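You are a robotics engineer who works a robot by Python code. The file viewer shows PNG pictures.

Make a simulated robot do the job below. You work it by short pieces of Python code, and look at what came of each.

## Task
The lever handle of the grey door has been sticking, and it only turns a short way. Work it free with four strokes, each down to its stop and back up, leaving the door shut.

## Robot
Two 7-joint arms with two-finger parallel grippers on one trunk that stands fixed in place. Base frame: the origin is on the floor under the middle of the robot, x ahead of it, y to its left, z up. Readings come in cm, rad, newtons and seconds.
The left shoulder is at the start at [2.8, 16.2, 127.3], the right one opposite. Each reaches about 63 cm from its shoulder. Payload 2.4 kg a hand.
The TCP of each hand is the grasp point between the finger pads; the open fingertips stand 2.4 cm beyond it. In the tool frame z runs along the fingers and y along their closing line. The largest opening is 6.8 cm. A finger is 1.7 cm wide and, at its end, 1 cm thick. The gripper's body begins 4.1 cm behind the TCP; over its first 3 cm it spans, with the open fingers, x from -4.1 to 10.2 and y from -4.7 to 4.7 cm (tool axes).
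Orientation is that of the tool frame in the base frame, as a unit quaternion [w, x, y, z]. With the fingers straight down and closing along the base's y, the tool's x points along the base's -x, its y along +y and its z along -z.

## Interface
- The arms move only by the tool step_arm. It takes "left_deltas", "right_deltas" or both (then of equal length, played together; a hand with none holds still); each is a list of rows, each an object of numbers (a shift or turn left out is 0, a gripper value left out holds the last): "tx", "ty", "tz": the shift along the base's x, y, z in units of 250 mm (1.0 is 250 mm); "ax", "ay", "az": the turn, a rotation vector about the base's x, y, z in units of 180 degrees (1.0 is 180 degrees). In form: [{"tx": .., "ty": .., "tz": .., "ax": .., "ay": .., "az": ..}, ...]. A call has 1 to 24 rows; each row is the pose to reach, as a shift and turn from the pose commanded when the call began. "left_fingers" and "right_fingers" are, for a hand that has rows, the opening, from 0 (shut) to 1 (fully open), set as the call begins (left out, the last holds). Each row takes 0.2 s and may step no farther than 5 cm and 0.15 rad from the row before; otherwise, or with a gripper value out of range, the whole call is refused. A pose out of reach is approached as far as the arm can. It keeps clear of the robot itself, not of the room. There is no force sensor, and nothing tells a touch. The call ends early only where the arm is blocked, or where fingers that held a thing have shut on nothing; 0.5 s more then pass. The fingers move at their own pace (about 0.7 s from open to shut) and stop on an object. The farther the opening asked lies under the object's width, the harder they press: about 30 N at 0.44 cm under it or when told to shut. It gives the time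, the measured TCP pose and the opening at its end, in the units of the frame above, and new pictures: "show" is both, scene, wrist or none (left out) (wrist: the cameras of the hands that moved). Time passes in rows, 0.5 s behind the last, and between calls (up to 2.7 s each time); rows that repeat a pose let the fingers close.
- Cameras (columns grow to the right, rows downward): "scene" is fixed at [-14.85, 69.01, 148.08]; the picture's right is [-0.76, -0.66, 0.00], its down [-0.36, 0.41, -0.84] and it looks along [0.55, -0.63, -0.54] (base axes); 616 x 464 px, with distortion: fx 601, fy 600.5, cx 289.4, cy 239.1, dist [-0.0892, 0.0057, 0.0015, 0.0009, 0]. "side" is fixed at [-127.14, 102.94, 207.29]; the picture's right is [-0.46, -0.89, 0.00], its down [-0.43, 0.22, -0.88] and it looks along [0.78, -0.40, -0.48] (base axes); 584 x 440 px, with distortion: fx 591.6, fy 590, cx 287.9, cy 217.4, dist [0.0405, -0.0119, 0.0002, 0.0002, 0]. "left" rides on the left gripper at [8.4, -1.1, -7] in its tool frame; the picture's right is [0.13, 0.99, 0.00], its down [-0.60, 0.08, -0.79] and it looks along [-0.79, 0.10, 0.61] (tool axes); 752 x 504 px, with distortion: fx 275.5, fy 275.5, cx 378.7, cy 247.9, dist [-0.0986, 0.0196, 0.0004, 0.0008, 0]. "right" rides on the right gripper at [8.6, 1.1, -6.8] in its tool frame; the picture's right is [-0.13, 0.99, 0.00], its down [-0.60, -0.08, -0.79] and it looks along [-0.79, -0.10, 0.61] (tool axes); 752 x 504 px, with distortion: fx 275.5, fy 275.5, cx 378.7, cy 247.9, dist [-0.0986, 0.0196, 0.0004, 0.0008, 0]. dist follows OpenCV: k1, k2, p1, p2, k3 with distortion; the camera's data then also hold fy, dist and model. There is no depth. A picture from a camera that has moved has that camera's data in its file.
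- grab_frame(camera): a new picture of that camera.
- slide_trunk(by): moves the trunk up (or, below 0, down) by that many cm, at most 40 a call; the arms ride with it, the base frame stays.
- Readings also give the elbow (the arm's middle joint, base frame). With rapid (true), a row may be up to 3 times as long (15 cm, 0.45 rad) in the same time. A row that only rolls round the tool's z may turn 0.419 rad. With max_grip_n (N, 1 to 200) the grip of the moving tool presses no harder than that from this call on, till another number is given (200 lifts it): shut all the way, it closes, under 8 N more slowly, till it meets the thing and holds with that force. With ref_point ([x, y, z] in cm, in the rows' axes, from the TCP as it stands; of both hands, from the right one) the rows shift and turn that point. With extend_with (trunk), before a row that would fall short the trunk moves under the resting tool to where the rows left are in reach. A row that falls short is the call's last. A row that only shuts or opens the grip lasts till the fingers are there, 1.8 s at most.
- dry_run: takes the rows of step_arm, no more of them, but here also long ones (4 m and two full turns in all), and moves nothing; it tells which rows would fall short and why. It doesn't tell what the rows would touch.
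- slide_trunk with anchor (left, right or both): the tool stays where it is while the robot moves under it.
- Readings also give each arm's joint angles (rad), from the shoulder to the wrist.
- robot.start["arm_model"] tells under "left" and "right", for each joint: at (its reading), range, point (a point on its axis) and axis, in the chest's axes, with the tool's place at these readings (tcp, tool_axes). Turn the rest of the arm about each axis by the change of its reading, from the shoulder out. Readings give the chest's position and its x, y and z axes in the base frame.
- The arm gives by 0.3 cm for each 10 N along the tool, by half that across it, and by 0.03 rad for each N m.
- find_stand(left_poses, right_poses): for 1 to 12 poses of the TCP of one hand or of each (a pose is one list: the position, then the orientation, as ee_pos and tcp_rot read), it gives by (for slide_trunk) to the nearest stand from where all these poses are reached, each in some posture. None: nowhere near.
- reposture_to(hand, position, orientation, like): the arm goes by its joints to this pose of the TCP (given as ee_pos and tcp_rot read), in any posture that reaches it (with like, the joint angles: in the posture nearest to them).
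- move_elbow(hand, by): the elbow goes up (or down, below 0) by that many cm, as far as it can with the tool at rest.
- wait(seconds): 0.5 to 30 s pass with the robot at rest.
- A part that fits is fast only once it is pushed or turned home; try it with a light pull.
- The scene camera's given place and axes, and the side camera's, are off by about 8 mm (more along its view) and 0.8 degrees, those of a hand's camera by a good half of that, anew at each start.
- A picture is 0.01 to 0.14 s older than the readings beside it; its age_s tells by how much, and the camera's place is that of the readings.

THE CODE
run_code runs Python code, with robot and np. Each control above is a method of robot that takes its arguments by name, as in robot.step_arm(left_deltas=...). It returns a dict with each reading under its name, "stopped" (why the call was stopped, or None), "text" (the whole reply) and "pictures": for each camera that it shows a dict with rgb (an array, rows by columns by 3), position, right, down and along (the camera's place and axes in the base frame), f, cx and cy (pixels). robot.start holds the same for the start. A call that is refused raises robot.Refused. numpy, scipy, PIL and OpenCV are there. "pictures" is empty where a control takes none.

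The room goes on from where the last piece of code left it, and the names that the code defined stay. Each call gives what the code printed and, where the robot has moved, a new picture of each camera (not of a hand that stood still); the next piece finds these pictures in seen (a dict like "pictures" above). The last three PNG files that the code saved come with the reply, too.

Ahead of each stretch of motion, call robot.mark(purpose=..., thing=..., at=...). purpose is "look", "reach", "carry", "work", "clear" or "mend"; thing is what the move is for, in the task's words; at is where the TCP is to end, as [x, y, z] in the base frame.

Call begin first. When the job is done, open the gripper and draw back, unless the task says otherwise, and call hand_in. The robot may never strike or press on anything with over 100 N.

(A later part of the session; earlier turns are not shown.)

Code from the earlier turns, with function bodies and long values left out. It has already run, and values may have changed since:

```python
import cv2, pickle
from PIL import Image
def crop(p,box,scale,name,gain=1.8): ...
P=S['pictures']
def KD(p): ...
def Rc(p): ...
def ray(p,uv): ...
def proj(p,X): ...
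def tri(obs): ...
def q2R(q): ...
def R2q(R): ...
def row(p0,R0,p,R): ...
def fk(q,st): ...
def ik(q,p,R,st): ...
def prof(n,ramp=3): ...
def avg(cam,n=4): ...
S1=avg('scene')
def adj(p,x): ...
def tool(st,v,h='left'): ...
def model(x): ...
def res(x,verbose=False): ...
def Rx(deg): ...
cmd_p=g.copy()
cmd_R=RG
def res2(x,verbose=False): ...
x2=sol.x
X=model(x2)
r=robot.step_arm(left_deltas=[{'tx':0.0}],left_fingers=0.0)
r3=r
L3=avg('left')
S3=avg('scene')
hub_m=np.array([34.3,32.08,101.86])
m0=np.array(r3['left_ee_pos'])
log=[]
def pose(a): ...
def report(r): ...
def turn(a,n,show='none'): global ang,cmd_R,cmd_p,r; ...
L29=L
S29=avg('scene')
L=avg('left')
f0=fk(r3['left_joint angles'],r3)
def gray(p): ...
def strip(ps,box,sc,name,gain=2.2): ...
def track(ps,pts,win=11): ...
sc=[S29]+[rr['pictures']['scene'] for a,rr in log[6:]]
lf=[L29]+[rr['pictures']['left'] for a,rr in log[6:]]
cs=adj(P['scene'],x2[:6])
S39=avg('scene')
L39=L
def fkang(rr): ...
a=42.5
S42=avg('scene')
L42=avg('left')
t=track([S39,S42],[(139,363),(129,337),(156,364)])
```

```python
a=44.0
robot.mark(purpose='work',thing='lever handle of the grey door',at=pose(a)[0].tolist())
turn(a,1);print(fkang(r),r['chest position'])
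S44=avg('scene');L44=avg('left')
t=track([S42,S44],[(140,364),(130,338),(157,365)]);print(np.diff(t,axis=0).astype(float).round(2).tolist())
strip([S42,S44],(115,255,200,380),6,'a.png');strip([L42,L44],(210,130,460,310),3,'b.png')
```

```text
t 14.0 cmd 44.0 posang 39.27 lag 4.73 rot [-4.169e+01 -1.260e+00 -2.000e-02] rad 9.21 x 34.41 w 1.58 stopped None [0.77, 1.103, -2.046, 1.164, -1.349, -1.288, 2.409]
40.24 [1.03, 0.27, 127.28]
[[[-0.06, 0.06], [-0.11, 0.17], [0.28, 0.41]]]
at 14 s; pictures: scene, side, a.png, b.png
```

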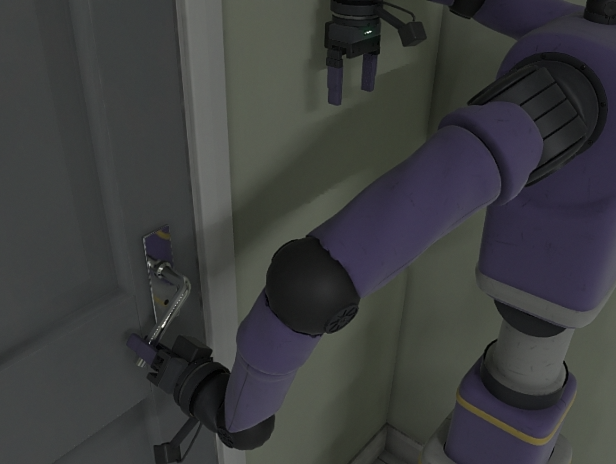

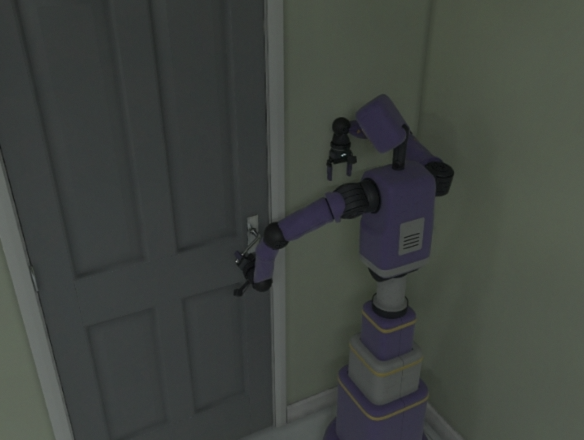

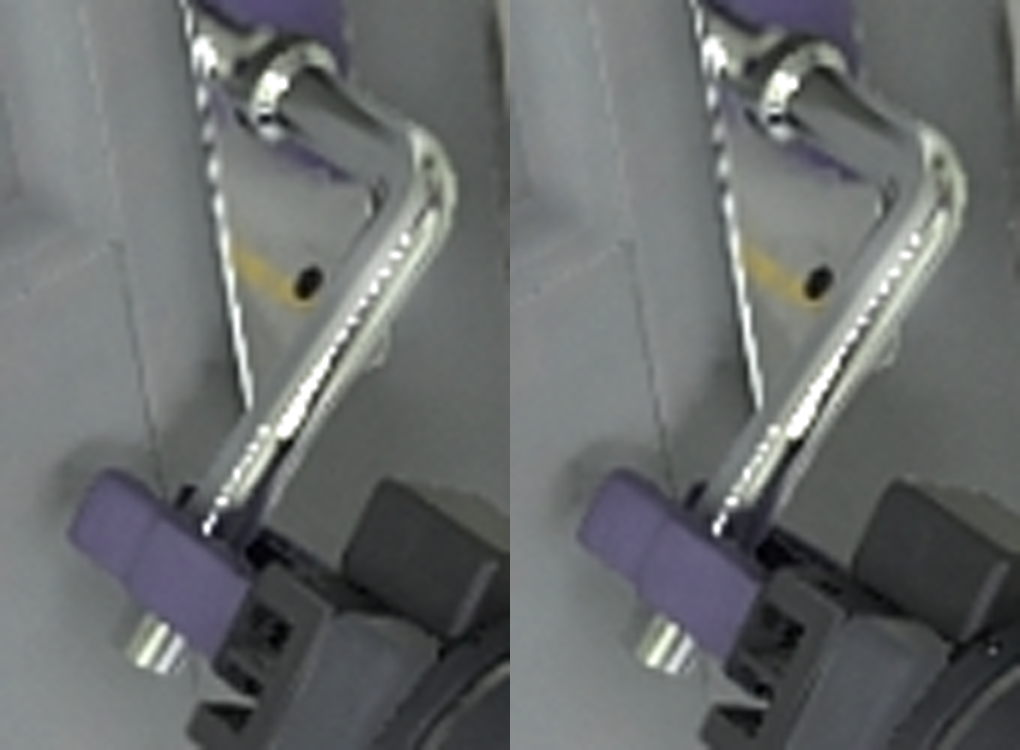

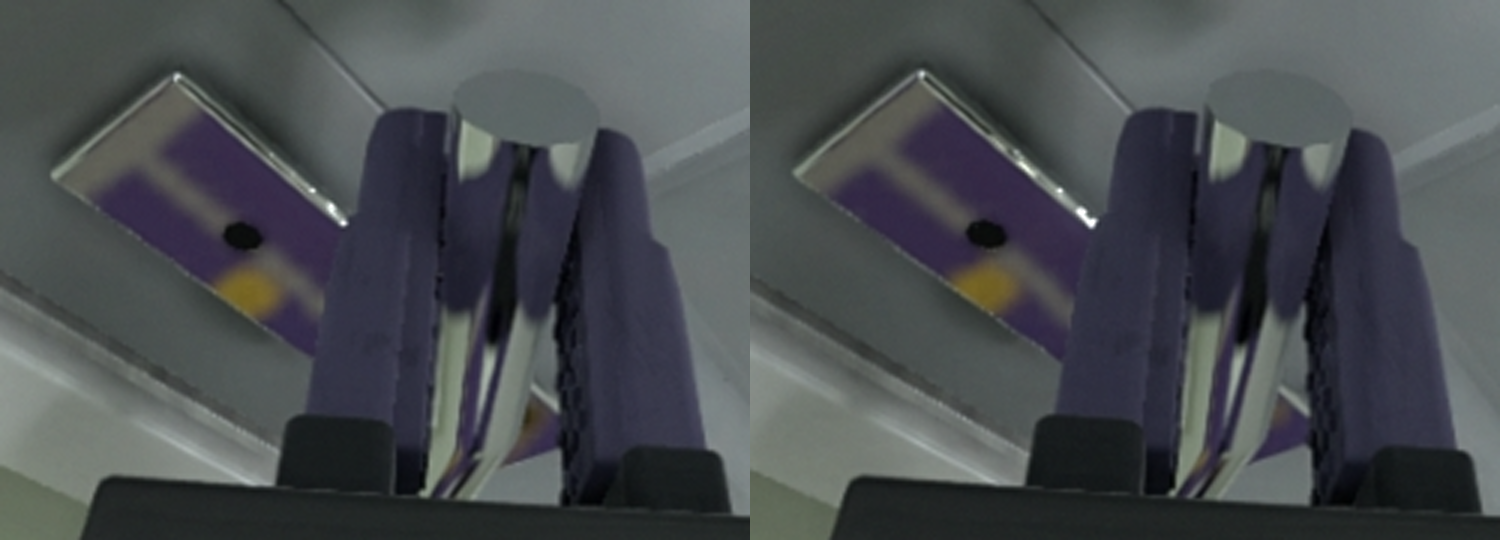

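```python
robot.mark(purpose='work',thing='lever handle of the grey door',at=pose(0)[0].tolist())
turn(0,7);print(fkang(r))
U1=avg('scene');LU1=avg('left')
t=track([S3,U1],[(113,330),(112,304),(160,300),(144,238),(166,225)]);print(np.diff(t,axis=0).astype(float).round(2).tolist())
strip([S3,U1],(95,215,215,360),5,'a.png');strip([L3,LU1],(210,130,460,310),3,'b.png')
```

```text
t 16.0 cmd 0.0 posang -0.37 lag 0.37 rot [-0.17  0.16 -0.18] rad 9.32 x 34.37 w 1.59 stopped None [0.995, 1.361, -2.101, 1.421, -1.449, -1.134, 1.662]
0.58
[[[-0.06, 0.05], [-0.27, -0.15], [-0.02, -0.01], [0.13, 0.05], [0.0, -0.06]]]
at 16 s; pictures: scene, left, side, a.png, b.png
```

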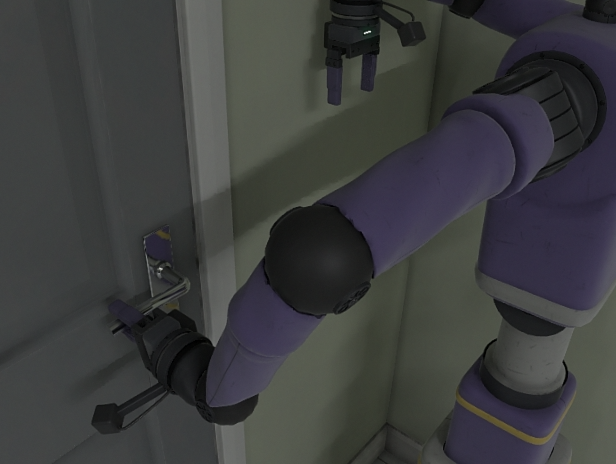

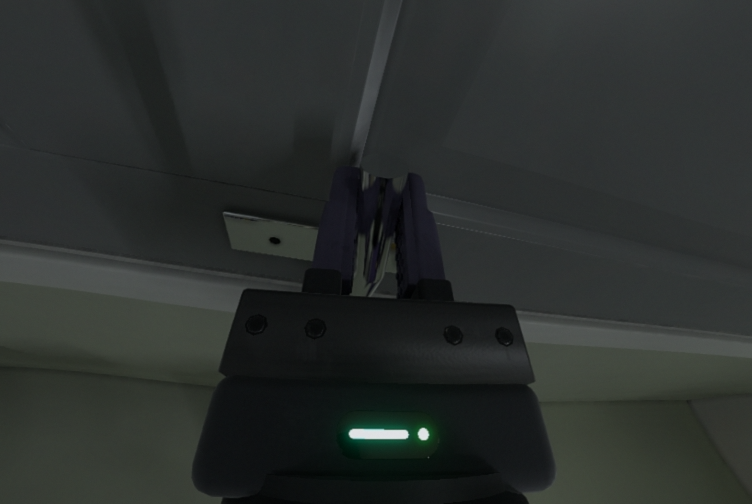

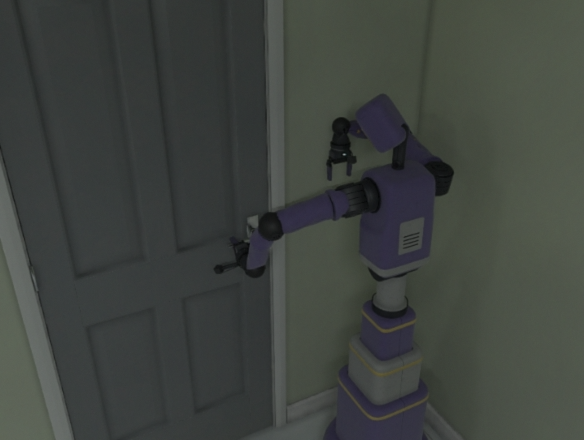

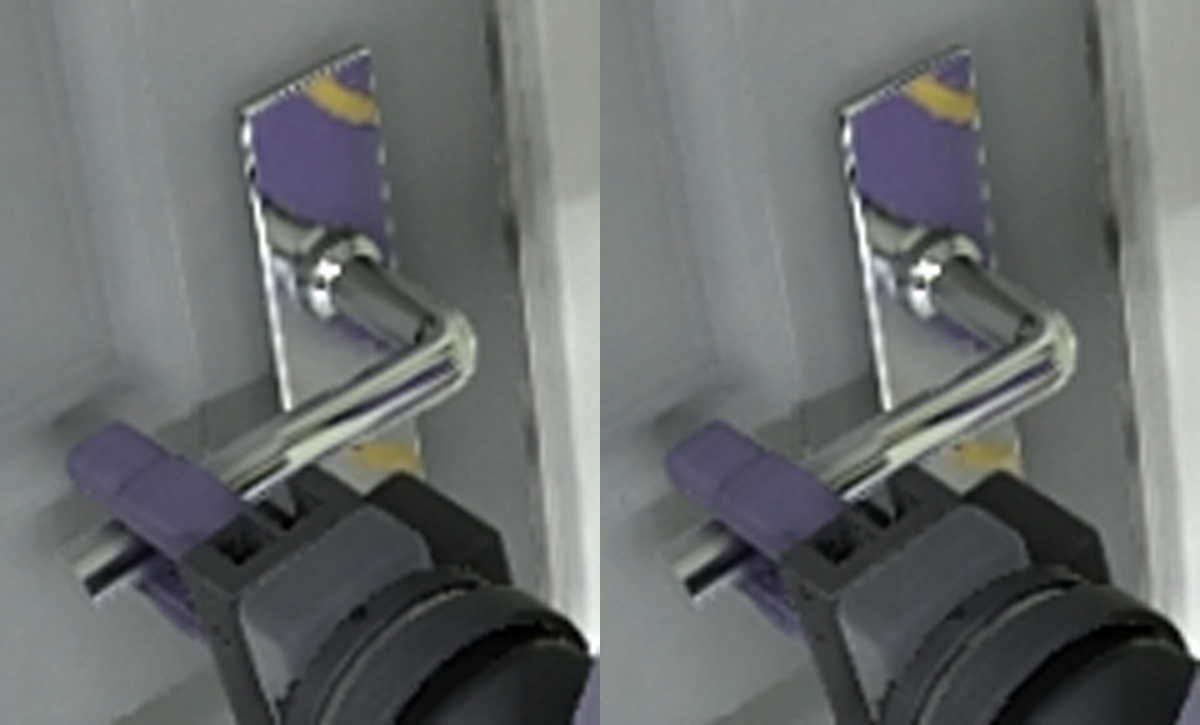

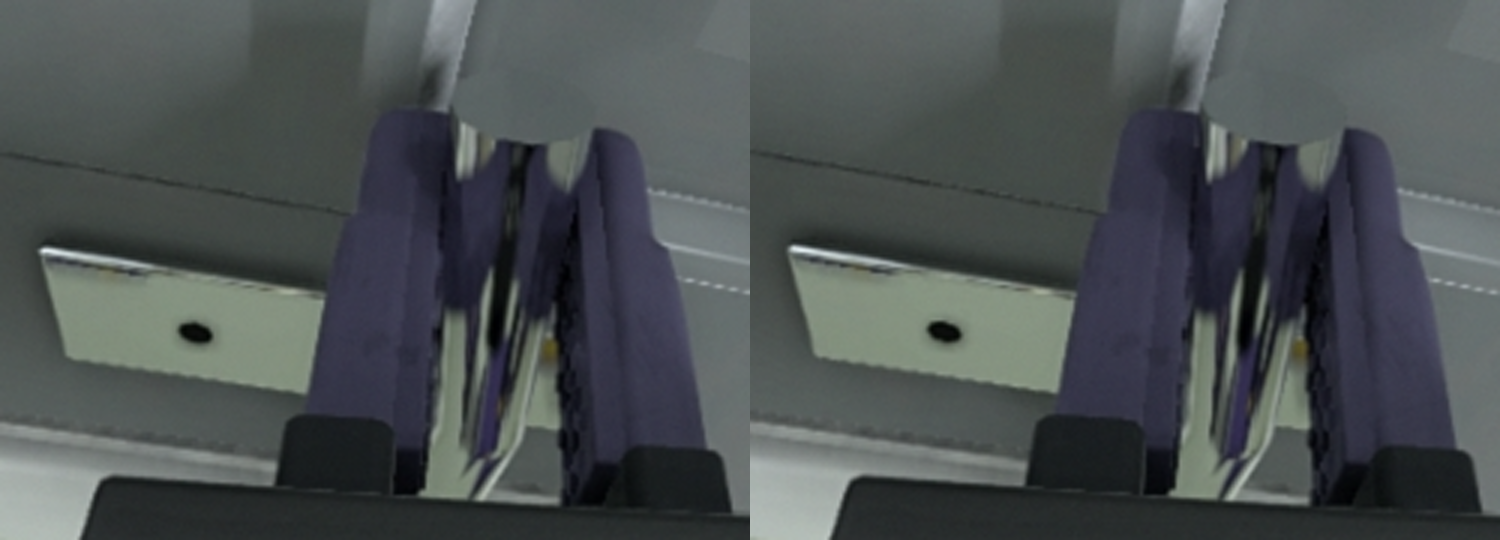

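```python
TH='lever handle of the grey door'
def down():
    robot.mark(purpose='work',thing=TH,at=pose(43)[0].tolist())
    turn(43,8);s=avg('scene',2)
    d=np.diff(track([S44,s],[(140,364),(130,338),(144,238),(166,225)]),axis=0)[0].astype(float)
    print(' down fk',fkang(r),d.round(2).tolist());return s,d
def up():
    robot.mark(purpose='work',thing=TH,at=pose(0)[0].tolist())
    turn(0,7);s=avg('scene',2)
    d=np.diff(track([S3,s],[(113,330),(160,300),(144,238),(166,225)]),axis=0)[0].astype(float)
    print(' up fk',fkang(r),d.round(2).tolist());return s,d
D2,d=down();strip([S44,D2],(115,215,215,380),5,'a.png')
```

```text
t 18.0 cmd 43.0 posang 39.59 lag 3.41 rot [-4.125e+01 -8.400e-01  1.000e-02] rad 9.15 x 34.44 w 1.59 stopped None [0.768, 1.105, -2.042, 1.164, -1.354, -1.279, 2.4]
 down fk 40.64 [[0.06, -0.05], [0.12, -0.13], [-0.01, 0.01], [0.01, 0.06]]
at 18 s; pictures: scene, left, side, a.png
```

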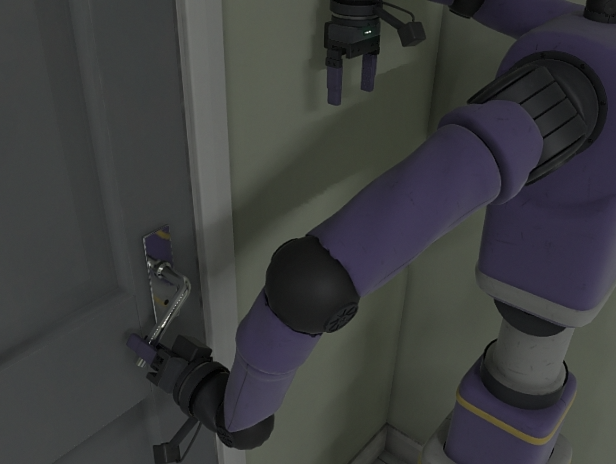

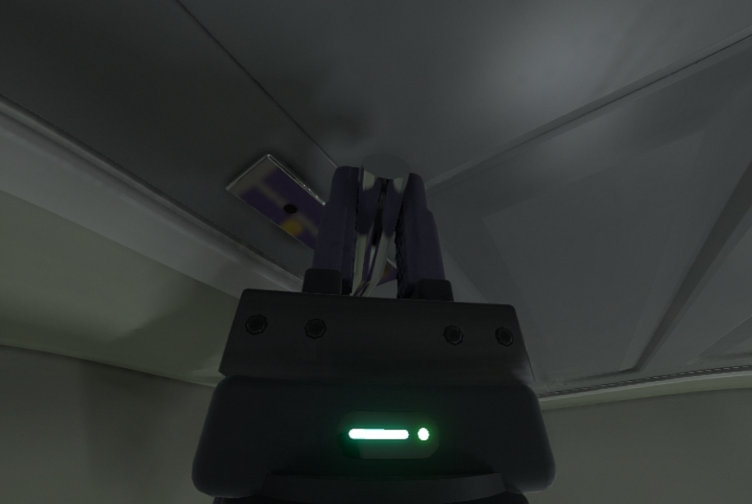

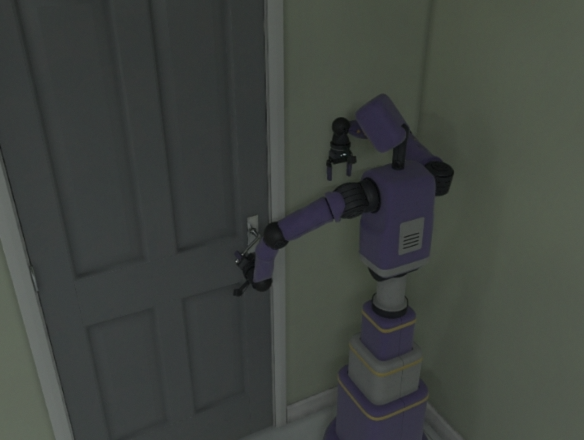

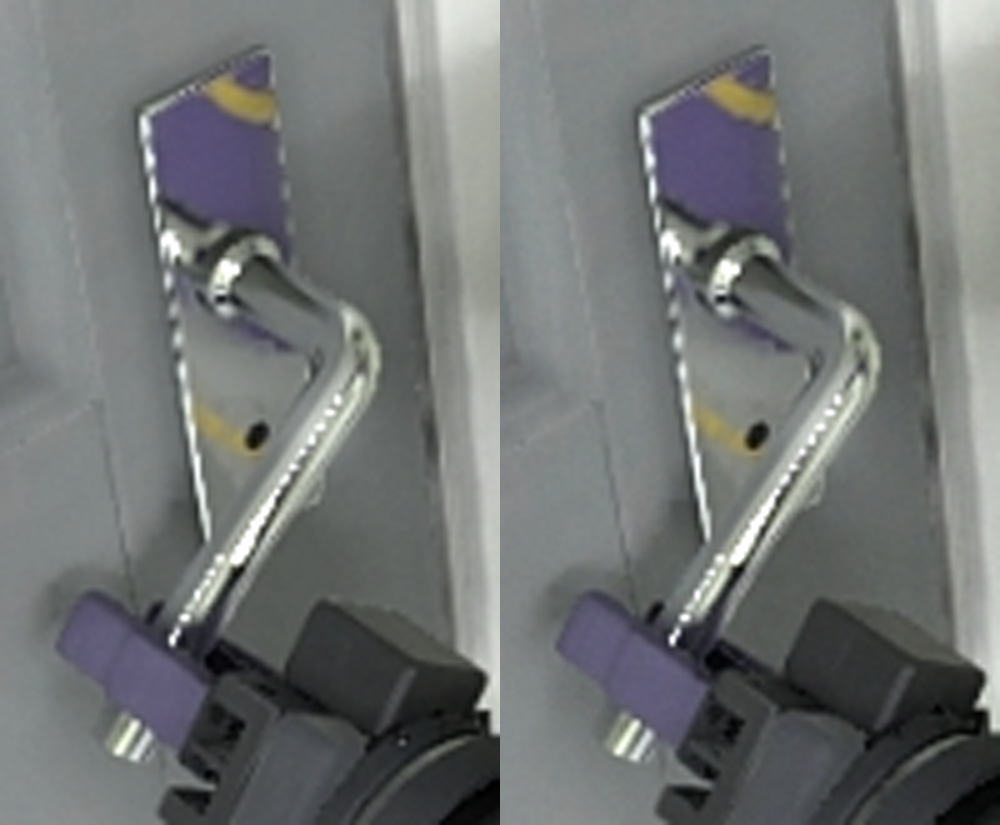

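```python
ims=[]
for nm,fn in (('up2',up),('down3',down),('up3',up),('down4',down),('up4',up)):
    print(nm);s,d=fn();ims.append(s)
    if np.abs(d).max()>0.7 or r['stopped']: print('CHECK');break
strip(ims,(100,215,200,380),3,'a.png')
```

```text
up2
t 19.7 cmd 0.0 posang -0.72 lag 0.72 rot [-0.11  0.22 -0.13] rad 9.42 x 34.29 w 1.59 stopped None [0.927, 1.375, -2.012, 1.433, -1.466, -1.115, 1.653]
 up fk -0.04 [[-0.03, 0.01], [0.11, -0.07], [0.13, 0.06], [-0.07, 0.03]]
down3
t 21.6 cmd 43.0 posang 39.22 lag 3.78 rot [-4.14e+01 -8.50e-01  1.00e-02] rad 9.12 x 34.42 w 1.59 stopped None [0.782, 1.108, -2.068, 1.178, -1.342, -1.293, 2.393]
 down fk 40.58 [[0.21, 0.0], [0.2, -0.23], [0.04, 0.02], [0.23, 0.03]]
up3
t 23.5 cmd 0.0 posang 0.19 lag -0.19 rot [-0.23  0.21 -0.24] rad 9.28 x 34.37 w 1.59 stopped None [0.948, 1.37, -2.04, 1.428, -1.461, -1.121, 1.656]
 up fk 0.31 [[0.02, -0.02], [0.0, -0.02], [0.13, 0.05], [-0.08, 0.04]]
down4
t 25.4 cmd 43.0 posang 39.59 lag 3.41 rot [-41.33  -0.91  -0.16] rad 9.15 x 34.46 w 1.59 stopped None [0.782, 1.1, -2.07, 1.161, -1.344, -1.293, 2.405]
 down fk 40.59 [[0.08, -0.08], [-0.18, -0.33], [0.01, 0.0], [0.05, 0.06]]
up4
t 27.2 cmd 0.0 posang -0.12 lag 0.12 rot [-0.18  0.18  0.16] rad 9.24 x 34.48 w 1.59 stopped None [0.949, 1.375, -2.042, 1.44, -1.454, -1.124, 1.646]
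 up fk -0.01 [[0.02, -0.01], [-0.01, -0.01], [0.13, 0.06], [-0.01, -0.07]]
at 27 s; pictures: scene, left, side, a.png
```

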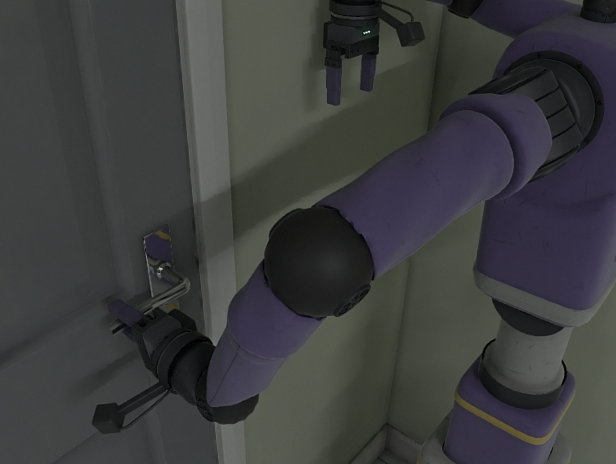

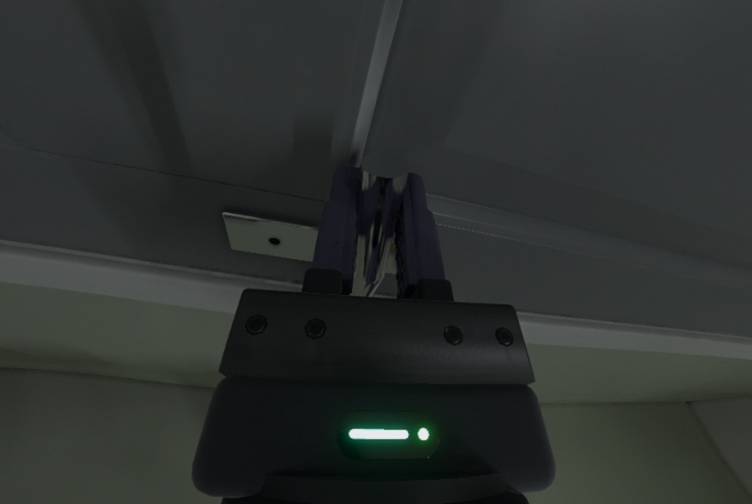

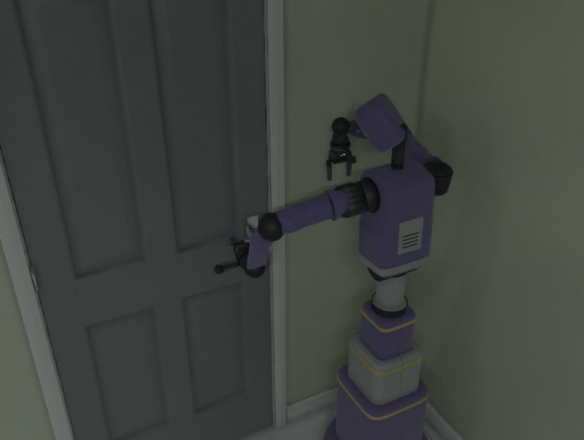

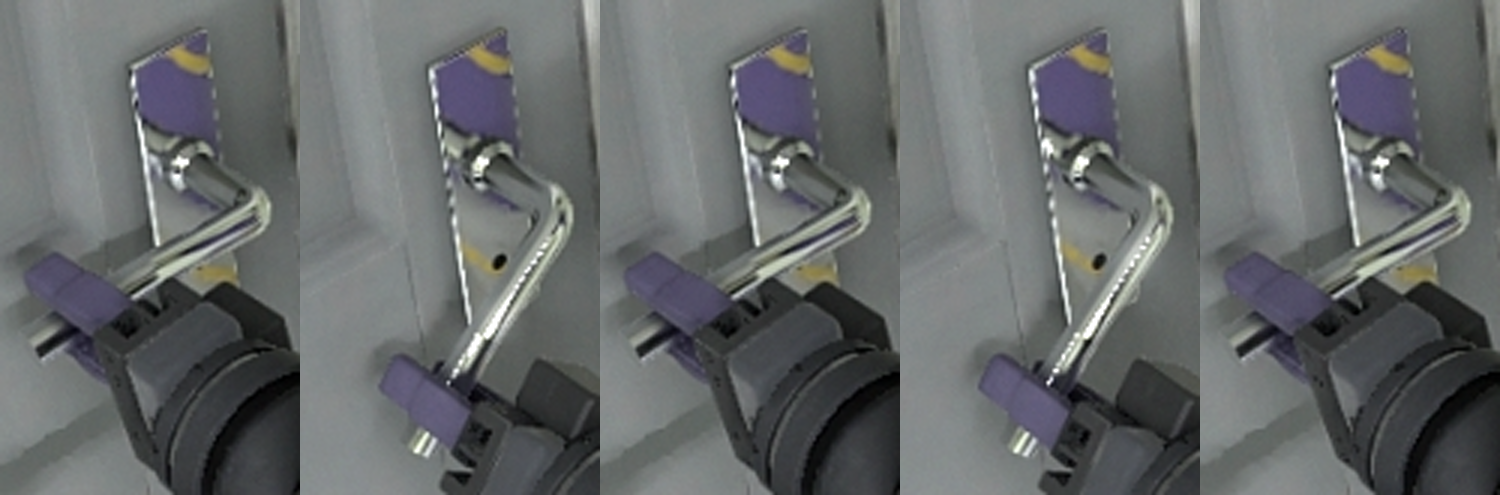

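```python
end=cmd_p+np.array([-12,0,0])
rows=[row(cmd_p,cmd_R,cmd_p+(end-cmd_p)*s,cmd_R) for s in prof(6,2)]
d=robot.dry_run(left_deltas=rows);print(d['text'])
if 'every row' in d['text']:
    robot.mark(purpose='clear',thing=TH,at=end.tolist())
    r=robot.step_arm(left_deltas=[{'tx':0.0}],left_fingers=1.0);print(r['left_gripper_width'])
    if r['left_gripper_width']>3:
        r=robot.step_arm(left_deltas=rows);print(r['text'])
E=avg('scene')
print(np.diff(track([S1,E],[(113,330),(160,300),(144,238),(166,225),(161,268)]),axis=0)[0].astype(float).round(2).tolist())
strip([P['scene'],E],(95,205,245,355),5,'a.png')
```

```text
every row is in reach
6.76
time: 29.8
left_ee_pos: [22.55, 41.29, 102.01]
left_tcp_rot: [0.527, 0.47, 0.528, 0.471]
left_gripper_width: 6.76
left_joint angles: [0.71, 1.546, -2.154, 1.627, -1.548, -1.484, 1.607]
left_elbow: [3.38, 40.04, 123.99]
right_ee_pos: [32.7, 1.62, 121.39]
right_tcp_rot: [-0.001, 0.0, 1.0, -0.001]
right_gripper_width: 6.79
right_joint angles: [1.789, 0.23, -1.358, 1.588, -1.382, 1.817, -1.74]
right_elbow: [26.21, -19.33, 132.16]
left joints allow a turn about the tool's z of: [4.538, -1.396]
trunk travel left (down, up): [-48.6, 36.4]
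chest position: [1.22, 0.41, 127.37]
chest axes: [[0.9993, -0.0001, -0.0366], [0.0, 1.0, -0.0025], [0.0366, 0.0025, 0.9993]]
[[0.07, -0.1], [0.12, -0.08], [0.0, 0.02], [0.06, 0.85], [0.09, -0.08]]
at 30 s; pictures: scene, left, side, a.png
```

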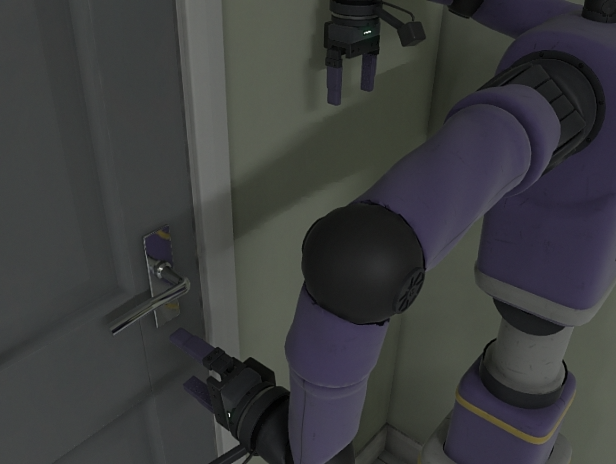

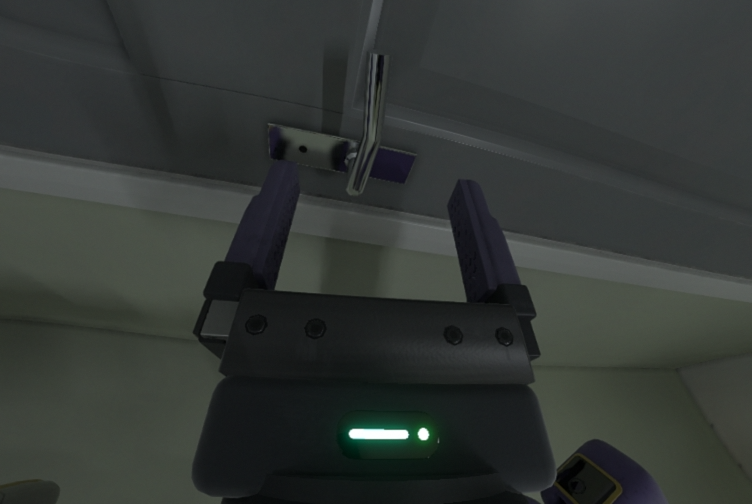

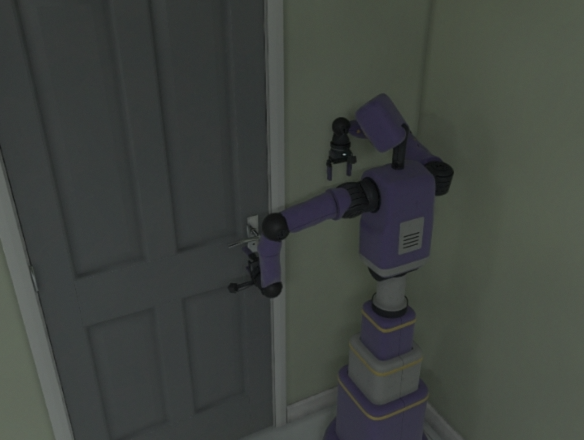

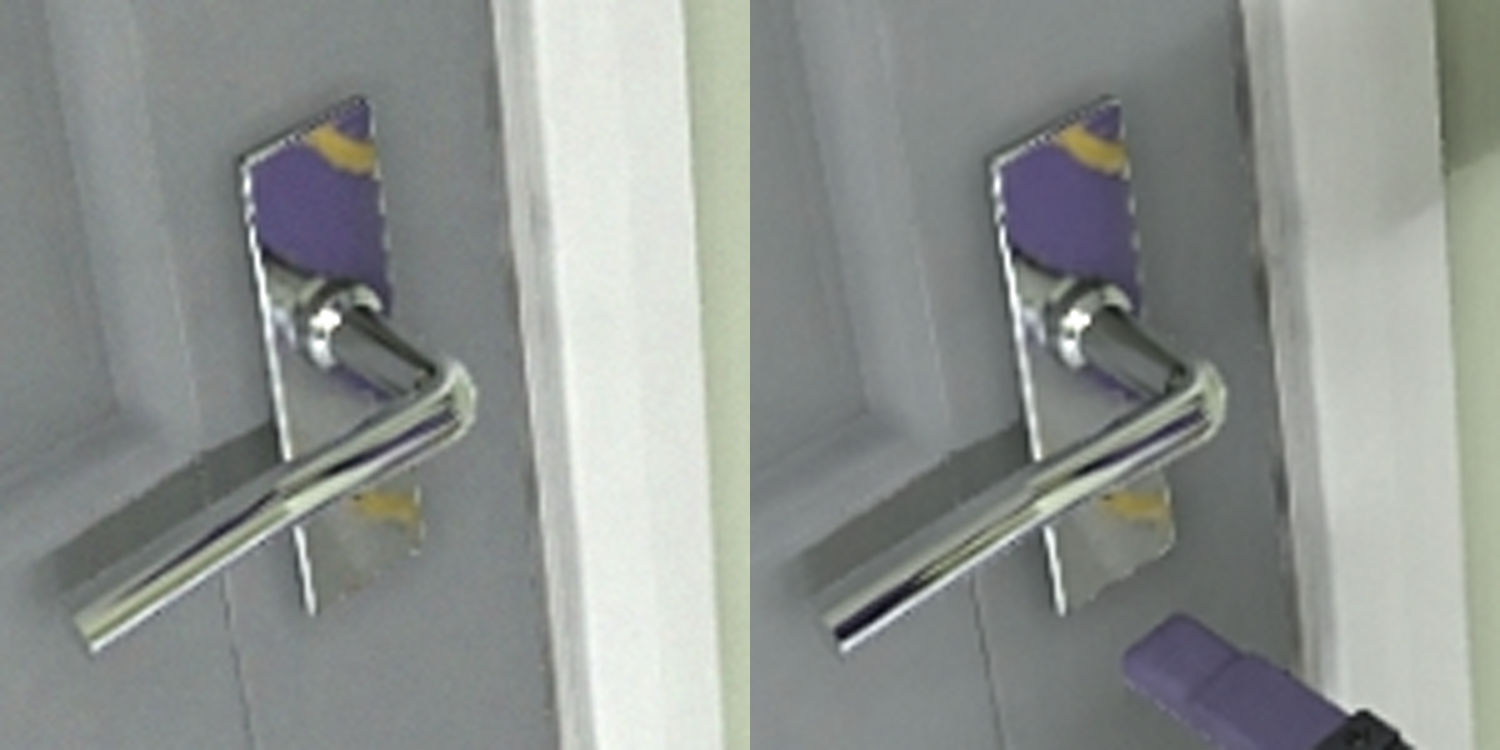

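Request:
hand_in()

```text
Handed in.
```

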